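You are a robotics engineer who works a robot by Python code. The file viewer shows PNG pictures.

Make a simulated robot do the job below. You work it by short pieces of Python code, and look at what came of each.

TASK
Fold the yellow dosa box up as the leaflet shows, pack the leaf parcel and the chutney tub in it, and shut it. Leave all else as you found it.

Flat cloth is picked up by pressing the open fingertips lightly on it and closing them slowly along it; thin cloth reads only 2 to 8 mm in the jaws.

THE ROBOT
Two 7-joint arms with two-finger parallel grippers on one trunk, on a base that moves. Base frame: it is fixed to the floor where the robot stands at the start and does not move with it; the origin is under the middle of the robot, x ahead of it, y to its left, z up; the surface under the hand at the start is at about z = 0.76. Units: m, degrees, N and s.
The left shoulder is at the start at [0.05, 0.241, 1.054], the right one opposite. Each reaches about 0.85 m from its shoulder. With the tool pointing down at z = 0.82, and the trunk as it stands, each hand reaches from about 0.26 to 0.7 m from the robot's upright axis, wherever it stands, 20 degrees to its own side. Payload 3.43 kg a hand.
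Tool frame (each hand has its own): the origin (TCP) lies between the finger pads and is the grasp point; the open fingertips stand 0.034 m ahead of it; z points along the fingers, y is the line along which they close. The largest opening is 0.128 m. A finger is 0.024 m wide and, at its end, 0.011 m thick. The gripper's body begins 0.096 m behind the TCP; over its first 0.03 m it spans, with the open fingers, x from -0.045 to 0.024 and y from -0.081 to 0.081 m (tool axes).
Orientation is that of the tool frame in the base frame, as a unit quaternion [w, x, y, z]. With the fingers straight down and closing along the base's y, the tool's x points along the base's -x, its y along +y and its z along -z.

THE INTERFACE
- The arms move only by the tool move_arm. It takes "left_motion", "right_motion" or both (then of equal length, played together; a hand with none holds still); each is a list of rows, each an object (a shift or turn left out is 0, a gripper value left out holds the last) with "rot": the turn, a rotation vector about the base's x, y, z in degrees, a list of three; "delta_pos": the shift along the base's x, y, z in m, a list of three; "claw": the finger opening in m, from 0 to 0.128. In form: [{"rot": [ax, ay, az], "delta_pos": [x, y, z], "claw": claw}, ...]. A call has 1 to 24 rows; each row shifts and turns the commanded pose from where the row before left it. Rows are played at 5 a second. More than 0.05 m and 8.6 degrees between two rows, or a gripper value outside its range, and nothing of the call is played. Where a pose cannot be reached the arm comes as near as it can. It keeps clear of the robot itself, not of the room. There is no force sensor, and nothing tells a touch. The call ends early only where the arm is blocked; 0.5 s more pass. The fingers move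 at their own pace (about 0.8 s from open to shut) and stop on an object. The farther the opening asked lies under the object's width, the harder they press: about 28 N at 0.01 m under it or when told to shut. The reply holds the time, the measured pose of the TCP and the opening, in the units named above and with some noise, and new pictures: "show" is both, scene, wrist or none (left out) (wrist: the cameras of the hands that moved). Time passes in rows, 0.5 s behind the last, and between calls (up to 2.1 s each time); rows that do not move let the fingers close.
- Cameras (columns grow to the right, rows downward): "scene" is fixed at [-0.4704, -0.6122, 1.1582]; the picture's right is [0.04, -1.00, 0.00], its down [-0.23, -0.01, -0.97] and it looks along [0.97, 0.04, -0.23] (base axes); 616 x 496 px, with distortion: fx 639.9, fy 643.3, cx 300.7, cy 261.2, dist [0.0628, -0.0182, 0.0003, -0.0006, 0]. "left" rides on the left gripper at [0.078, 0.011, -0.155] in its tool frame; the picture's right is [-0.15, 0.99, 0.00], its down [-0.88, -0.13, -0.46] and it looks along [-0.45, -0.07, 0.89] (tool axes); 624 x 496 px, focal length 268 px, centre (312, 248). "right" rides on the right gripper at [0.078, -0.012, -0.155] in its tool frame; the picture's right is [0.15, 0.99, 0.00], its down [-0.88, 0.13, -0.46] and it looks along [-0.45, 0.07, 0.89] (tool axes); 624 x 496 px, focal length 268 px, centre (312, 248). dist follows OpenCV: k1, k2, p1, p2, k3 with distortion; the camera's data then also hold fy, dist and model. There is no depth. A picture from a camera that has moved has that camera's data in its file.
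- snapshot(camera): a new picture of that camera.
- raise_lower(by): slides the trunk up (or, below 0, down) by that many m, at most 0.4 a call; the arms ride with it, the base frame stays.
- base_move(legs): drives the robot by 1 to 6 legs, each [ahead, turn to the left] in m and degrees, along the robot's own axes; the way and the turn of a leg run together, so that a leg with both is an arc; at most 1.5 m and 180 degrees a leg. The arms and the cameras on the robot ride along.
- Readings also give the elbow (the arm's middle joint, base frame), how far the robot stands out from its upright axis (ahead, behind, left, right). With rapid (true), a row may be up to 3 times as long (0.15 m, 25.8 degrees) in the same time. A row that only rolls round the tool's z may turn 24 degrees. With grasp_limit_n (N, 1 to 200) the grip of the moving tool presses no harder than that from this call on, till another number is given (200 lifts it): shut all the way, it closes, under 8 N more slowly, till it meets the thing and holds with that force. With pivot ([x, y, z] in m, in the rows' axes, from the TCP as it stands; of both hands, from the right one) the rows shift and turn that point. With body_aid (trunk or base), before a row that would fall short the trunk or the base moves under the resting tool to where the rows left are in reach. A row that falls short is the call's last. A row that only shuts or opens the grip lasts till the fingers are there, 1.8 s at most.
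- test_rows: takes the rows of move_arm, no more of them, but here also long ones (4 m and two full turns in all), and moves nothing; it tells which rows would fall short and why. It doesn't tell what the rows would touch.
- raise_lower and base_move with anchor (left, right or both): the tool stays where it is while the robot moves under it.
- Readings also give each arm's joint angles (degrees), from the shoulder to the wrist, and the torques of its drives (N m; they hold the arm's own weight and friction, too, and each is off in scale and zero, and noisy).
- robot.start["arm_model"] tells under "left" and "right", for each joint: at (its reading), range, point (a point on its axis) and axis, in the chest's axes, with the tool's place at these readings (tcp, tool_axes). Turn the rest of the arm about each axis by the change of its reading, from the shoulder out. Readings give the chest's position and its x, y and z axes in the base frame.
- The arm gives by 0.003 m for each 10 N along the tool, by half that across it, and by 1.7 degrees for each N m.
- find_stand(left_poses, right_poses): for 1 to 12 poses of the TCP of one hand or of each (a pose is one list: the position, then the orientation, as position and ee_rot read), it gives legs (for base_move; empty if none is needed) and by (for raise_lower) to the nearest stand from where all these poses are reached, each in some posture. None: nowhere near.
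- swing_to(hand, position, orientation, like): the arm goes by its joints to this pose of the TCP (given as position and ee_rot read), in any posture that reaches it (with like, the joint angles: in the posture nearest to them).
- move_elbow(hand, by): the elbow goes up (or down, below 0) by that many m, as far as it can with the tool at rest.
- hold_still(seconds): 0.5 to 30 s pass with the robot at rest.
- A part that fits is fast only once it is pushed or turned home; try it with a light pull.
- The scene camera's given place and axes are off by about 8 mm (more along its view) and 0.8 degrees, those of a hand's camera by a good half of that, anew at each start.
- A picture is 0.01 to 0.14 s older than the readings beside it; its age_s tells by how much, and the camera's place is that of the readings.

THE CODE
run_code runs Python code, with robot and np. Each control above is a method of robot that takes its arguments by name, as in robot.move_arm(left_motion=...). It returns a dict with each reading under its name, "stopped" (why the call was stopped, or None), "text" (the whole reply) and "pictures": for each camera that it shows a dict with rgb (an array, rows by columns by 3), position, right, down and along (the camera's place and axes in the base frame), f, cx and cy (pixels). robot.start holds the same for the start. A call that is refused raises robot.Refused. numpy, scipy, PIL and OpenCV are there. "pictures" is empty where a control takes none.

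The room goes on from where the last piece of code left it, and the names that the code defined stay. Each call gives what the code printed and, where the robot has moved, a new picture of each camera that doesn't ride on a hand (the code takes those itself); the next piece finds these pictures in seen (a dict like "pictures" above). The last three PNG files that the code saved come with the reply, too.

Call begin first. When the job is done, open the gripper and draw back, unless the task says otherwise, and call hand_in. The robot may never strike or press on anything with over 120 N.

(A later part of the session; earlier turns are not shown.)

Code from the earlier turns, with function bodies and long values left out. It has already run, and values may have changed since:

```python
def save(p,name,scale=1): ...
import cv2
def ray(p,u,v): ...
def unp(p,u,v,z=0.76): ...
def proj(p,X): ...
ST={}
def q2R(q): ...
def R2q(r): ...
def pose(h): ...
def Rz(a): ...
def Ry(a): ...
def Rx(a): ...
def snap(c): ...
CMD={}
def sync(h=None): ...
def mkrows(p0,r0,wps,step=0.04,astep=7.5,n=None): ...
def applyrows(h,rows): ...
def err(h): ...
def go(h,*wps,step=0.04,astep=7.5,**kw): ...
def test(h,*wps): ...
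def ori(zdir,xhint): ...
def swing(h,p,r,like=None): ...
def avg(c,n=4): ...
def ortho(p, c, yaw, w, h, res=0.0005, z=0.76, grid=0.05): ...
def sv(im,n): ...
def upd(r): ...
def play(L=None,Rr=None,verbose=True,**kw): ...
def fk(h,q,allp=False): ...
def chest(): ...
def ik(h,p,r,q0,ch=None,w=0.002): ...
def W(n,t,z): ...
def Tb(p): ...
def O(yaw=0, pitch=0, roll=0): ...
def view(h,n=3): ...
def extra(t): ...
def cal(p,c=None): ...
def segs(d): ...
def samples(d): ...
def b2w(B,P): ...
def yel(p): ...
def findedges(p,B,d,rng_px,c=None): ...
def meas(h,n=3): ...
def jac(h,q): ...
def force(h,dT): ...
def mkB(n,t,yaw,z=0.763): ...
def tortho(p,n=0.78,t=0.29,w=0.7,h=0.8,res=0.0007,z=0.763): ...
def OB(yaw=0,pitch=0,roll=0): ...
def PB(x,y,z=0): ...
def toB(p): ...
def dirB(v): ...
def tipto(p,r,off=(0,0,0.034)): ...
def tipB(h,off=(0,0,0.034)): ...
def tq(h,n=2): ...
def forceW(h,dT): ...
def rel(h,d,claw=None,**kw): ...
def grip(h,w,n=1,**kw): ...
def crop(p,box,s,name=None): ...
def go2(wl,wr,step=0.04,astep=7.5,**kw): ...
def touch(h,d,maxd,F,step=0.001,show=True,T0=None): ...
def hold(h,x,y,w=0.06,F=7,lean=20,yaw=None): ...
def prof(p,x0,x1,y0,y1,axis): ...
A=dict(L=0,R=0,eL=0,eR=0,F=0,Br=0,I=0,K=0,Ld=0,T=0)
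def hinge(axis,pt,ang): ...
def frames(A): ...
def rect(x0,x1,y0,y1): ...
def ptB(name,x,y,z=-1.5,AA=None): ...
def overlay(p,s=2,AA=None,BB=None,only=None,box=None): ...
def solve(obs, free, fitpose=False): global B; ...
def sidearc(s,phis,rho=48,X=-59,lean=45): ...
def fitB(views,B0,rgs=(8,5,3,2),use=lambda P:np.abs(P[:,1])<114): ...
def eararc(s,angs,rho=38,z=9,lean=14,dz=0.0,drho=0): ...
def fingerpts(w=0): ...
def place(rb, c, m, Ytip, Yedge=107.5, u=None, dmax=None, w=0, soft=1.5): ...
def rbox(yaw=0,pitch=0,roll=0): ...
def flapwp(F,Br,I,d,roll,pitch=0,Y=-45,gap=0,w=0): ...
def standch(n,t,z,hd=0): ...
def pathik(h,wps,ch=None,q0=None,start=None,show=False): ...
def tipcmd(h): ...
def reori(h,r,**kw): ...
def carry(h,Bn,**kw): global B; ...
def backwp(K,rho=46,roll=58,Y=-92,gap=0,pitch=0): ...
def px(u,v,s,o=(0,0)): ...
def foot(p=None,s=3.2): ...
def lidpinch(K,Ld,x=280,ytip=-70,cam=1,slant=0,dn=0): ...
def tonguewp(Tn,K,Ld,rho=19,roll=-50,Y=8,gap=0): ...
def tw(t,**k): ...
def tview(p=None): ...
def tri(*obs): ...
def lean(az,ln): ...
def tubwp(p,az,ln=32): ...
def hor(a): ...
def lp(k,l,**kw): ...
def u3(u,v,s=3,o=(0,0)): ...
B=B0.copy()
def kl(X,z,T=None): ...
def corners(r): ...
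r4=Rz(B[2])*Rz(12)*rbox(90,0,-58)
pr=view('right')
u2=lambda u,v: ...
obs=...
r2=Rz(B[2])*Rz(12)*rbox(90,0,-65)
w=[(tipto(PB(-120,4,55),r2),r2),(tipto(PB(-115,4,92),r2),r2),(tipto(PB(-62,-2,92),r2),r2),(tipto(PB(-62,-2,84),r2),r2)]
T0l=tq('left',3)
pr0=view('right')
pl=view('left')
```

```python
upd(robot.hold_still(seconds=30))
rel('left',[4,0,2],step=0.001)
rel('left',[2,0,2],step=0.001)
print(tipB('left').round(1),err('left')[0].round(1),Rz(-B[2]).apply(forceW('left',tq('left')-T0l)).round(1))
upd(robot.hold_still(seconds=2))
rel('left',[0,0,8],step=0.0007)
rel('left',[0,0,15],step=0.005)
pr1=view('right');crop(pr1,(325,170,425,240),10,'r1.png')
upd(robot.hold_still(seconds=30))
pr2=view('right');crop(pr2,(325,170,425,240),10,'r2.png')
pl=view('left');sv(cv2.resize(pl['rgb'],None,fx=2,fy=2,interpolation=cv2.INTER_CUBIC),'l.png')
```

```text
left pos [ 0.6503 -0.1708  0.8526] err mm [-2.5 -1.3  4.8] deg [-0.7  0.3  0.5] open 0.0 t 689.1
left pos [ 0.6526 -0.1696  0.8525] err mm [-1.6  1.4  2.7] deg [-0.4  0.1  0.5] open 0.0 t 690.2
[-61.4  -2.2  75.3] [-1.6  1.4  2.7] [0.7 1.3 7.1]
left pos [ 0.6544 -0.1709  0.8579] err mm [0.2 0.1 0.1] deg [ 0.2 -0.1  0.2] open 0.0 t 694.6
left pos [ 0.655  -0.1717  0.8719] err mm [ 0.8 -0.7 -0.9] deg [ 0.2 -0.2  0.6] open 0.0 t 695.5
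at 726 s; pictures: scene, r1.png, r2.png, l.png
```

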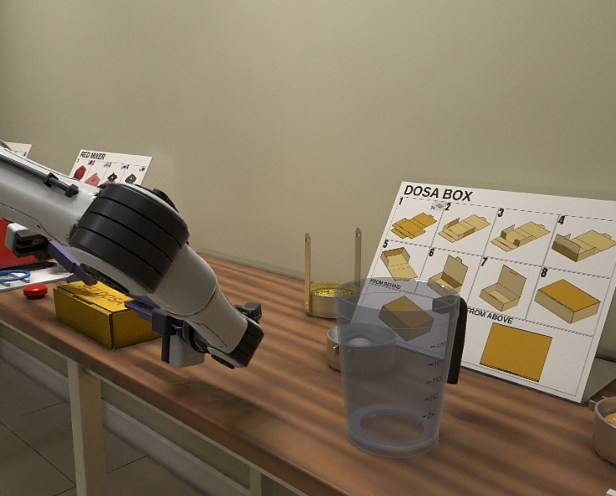

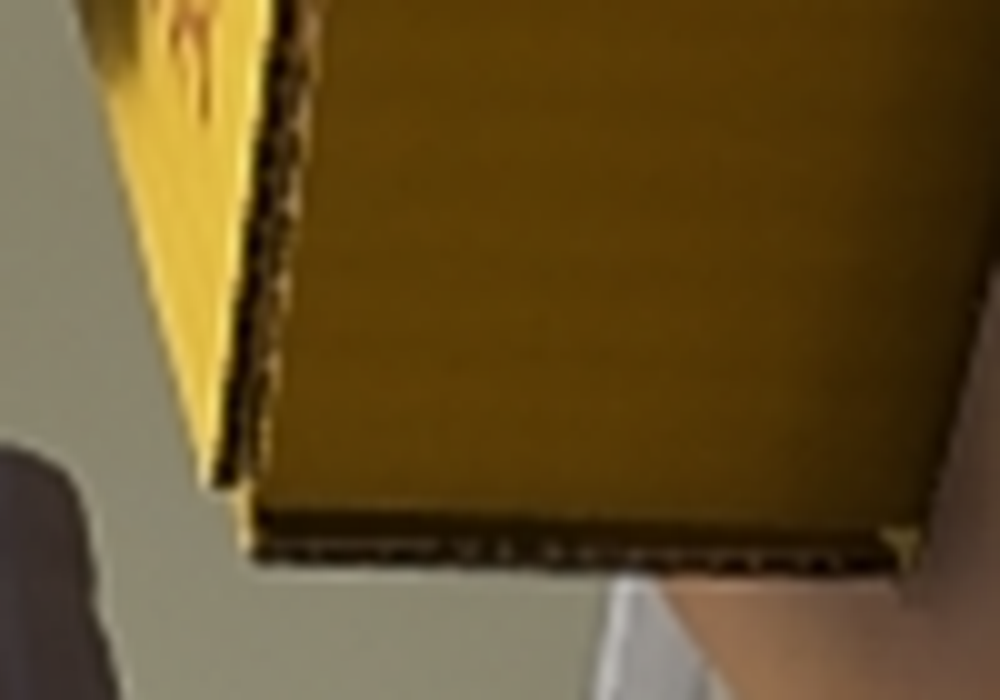

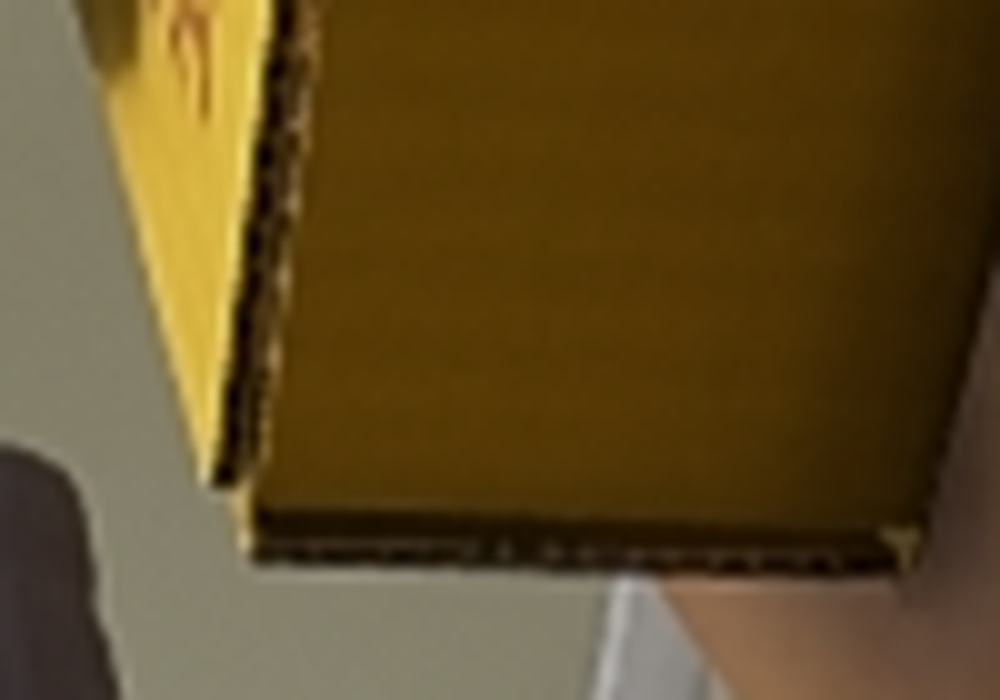

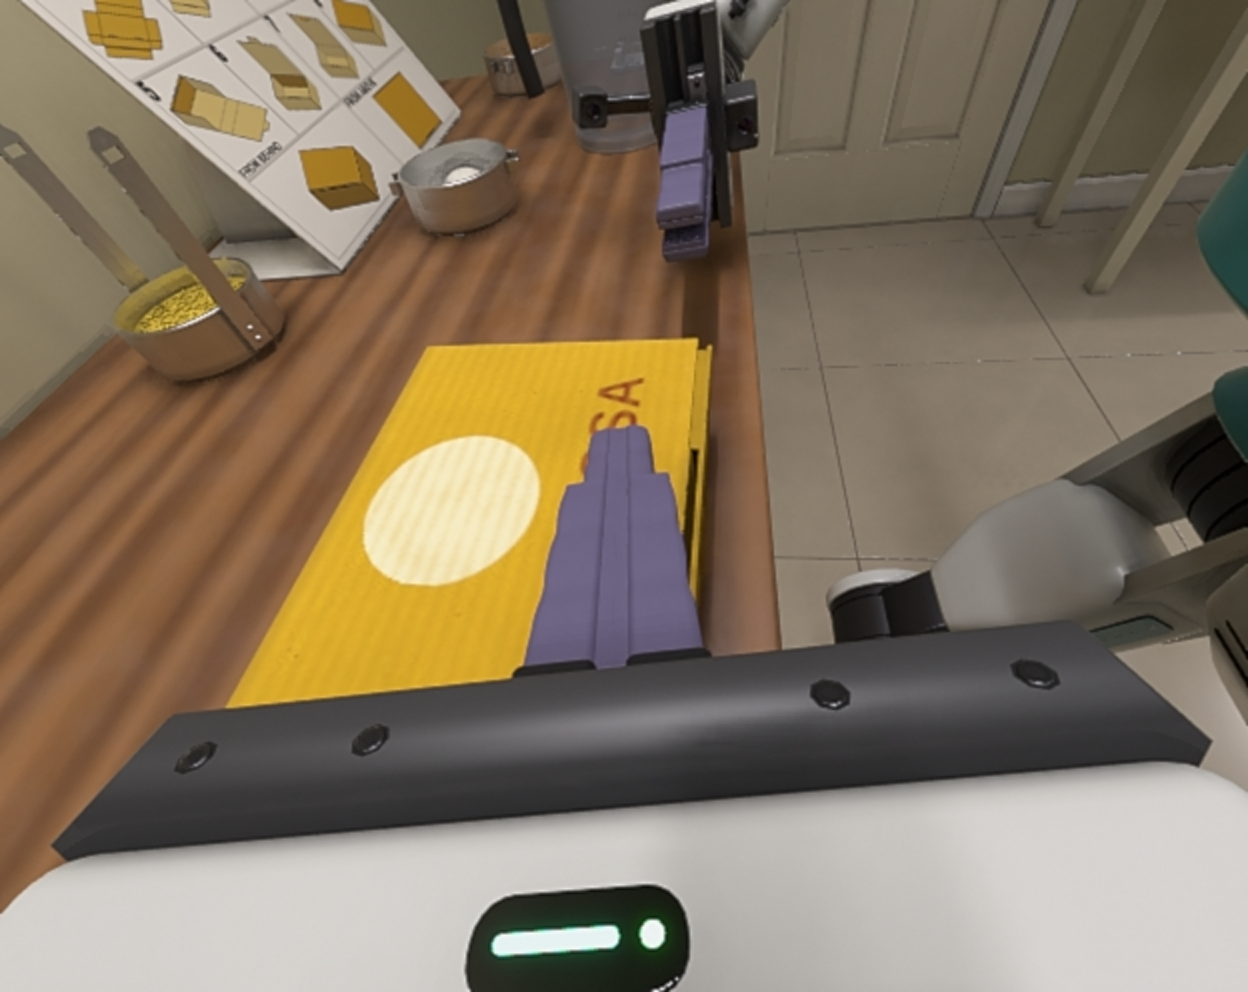

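```python
print(ST['trunk travel left (down, up)'])
upd(robot.raise_lower(by=0.16));sync()
print(tipB('left'),tipB('right'))
grip('left',0.09);grip('right',0.09)
w=(CMD['left'][0]+dirB([0,70,0])/1000,CMD['left'][1])
t=test('left',w);print(t)
if 'every row' in str(t): go('left',w,step=0.02)
pl=view('left');pr=view('right');ps=avg('scene')
sv(cv2.resize(pl['rgb'],None,fx=2,fy=2,interpolation=cv2.INTER_CUBIC),'l.png')
a=cv2.resize(robot.start['pictures']['scene']['rgb'],None,fx=1.5,fy=1.5,interpolation=cv2.INTER_CUBIC);b=cv2.resize(ps['rgb'],None,fx=1.5,fy=1.5,interpolation=cv2.INTER_CUBIC)
sv(np.hstack([a,b]),'s.png')
crop(ps,(20,250,200,370),6,'sc.png')
print(tipB('left'),tipB('right'))
```

```text
[-0.281, 0.12]
[-59.3233  -2.0729 213.1339] [ -66.5785 -158.0372  216.3324]
left pos [ 0.6543 -0.171   0.991 ] err mm [0.2 0.1 0.5] deg [ 0.2 -0.2  0.1] open 0.0897 t 728.5
right pos [ 0.4956 -0.324   0.9794] err mm [-0.1 -0.2  0.2] deg [0. 0. 0.] open 0.0899 t 729.7
every row is in reach
left pos [ 0.7045 -0.1205  0.9892] err mm [-0.2  2.2 -1.3] deg [ 0.  -0.1  0. ] open 0.0897 t 730.9
[-61.0665  69.3499 211.7881] [ -66.5752 -158.1786  216.5324]
at 731 s; pictures: scene, l.png, s.png, sc.png
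```

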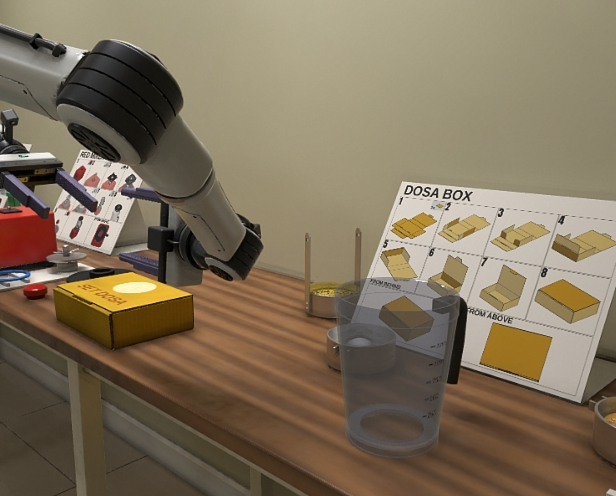

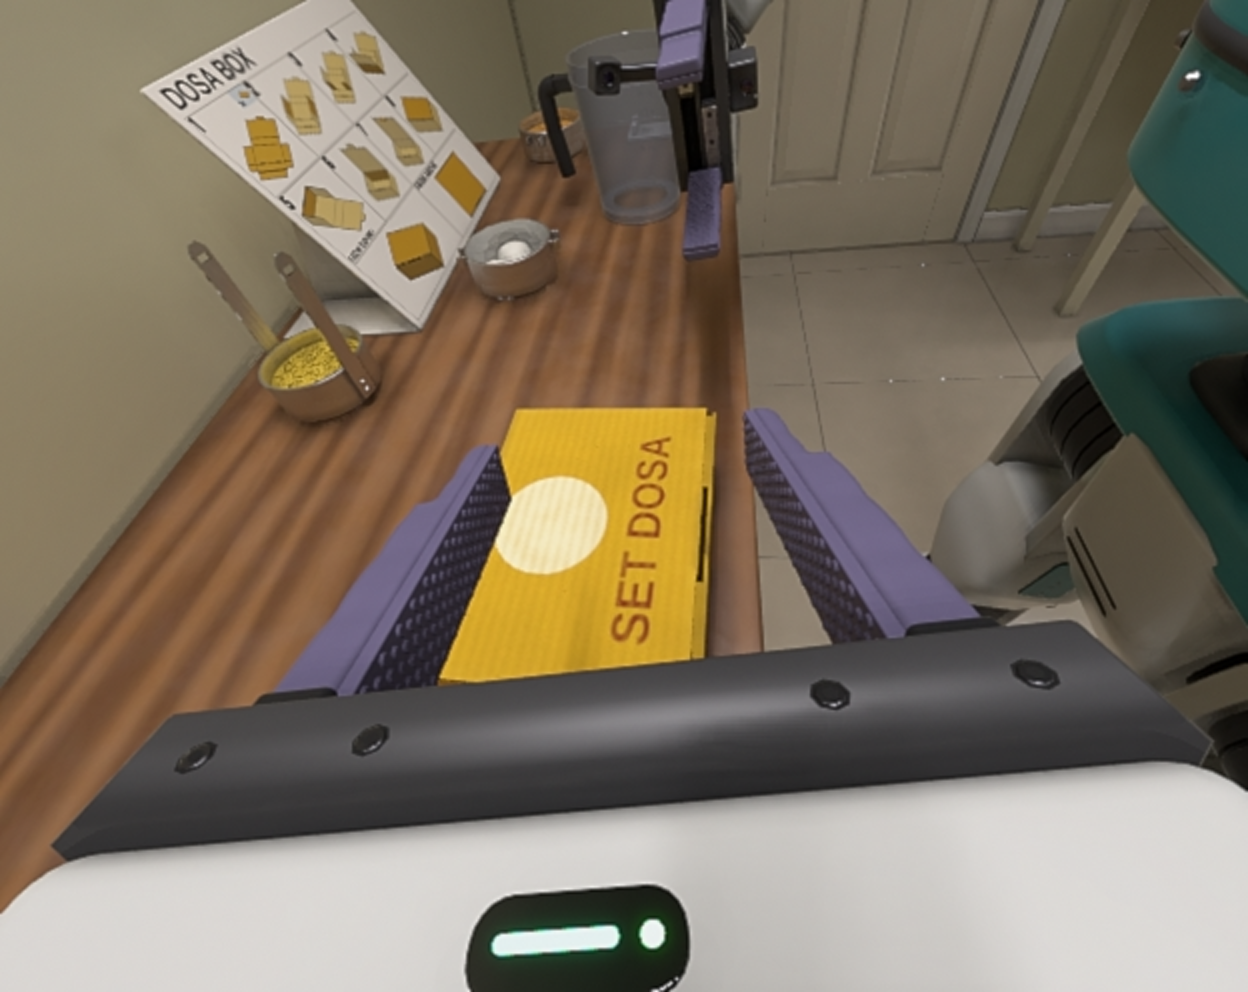

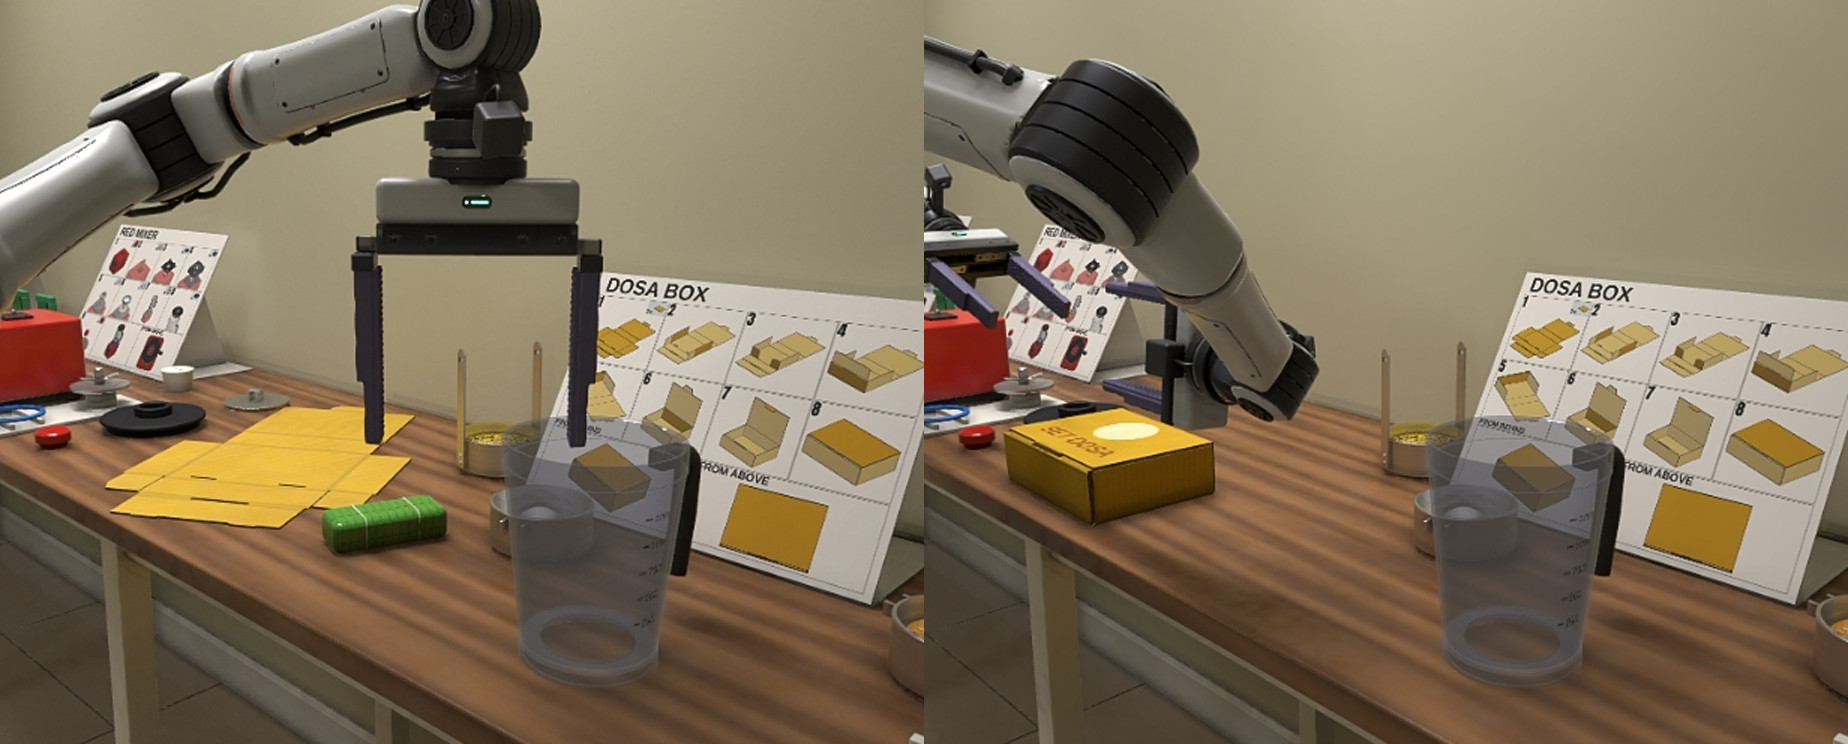

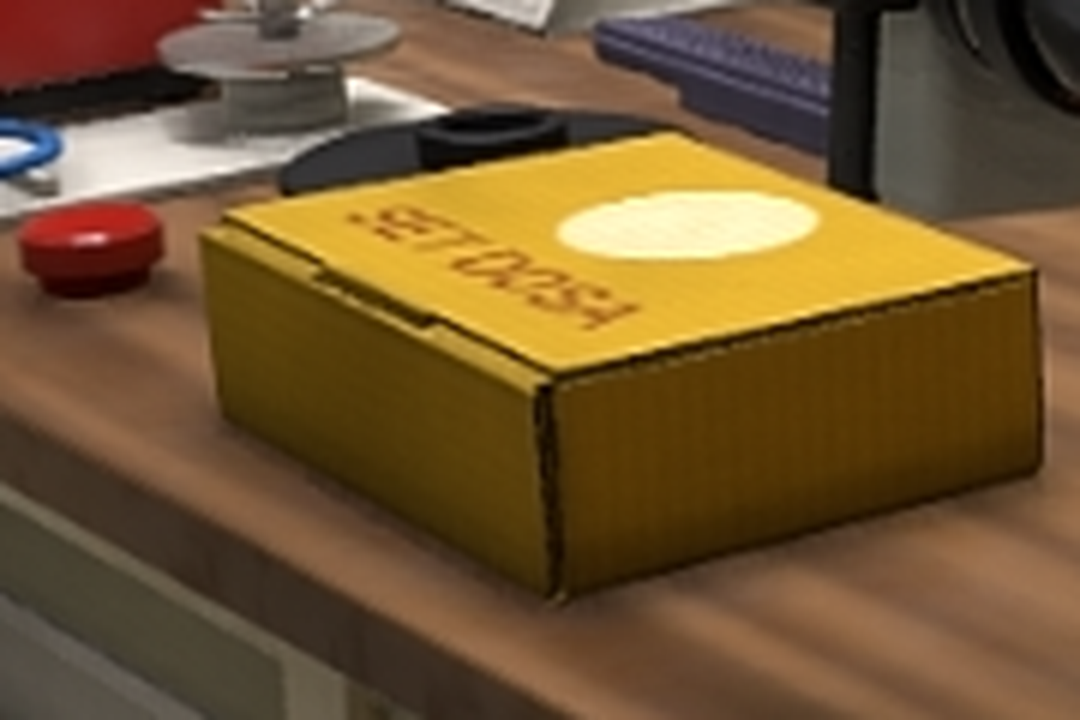

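Request:
hand_in()

```text
Handed in.
```

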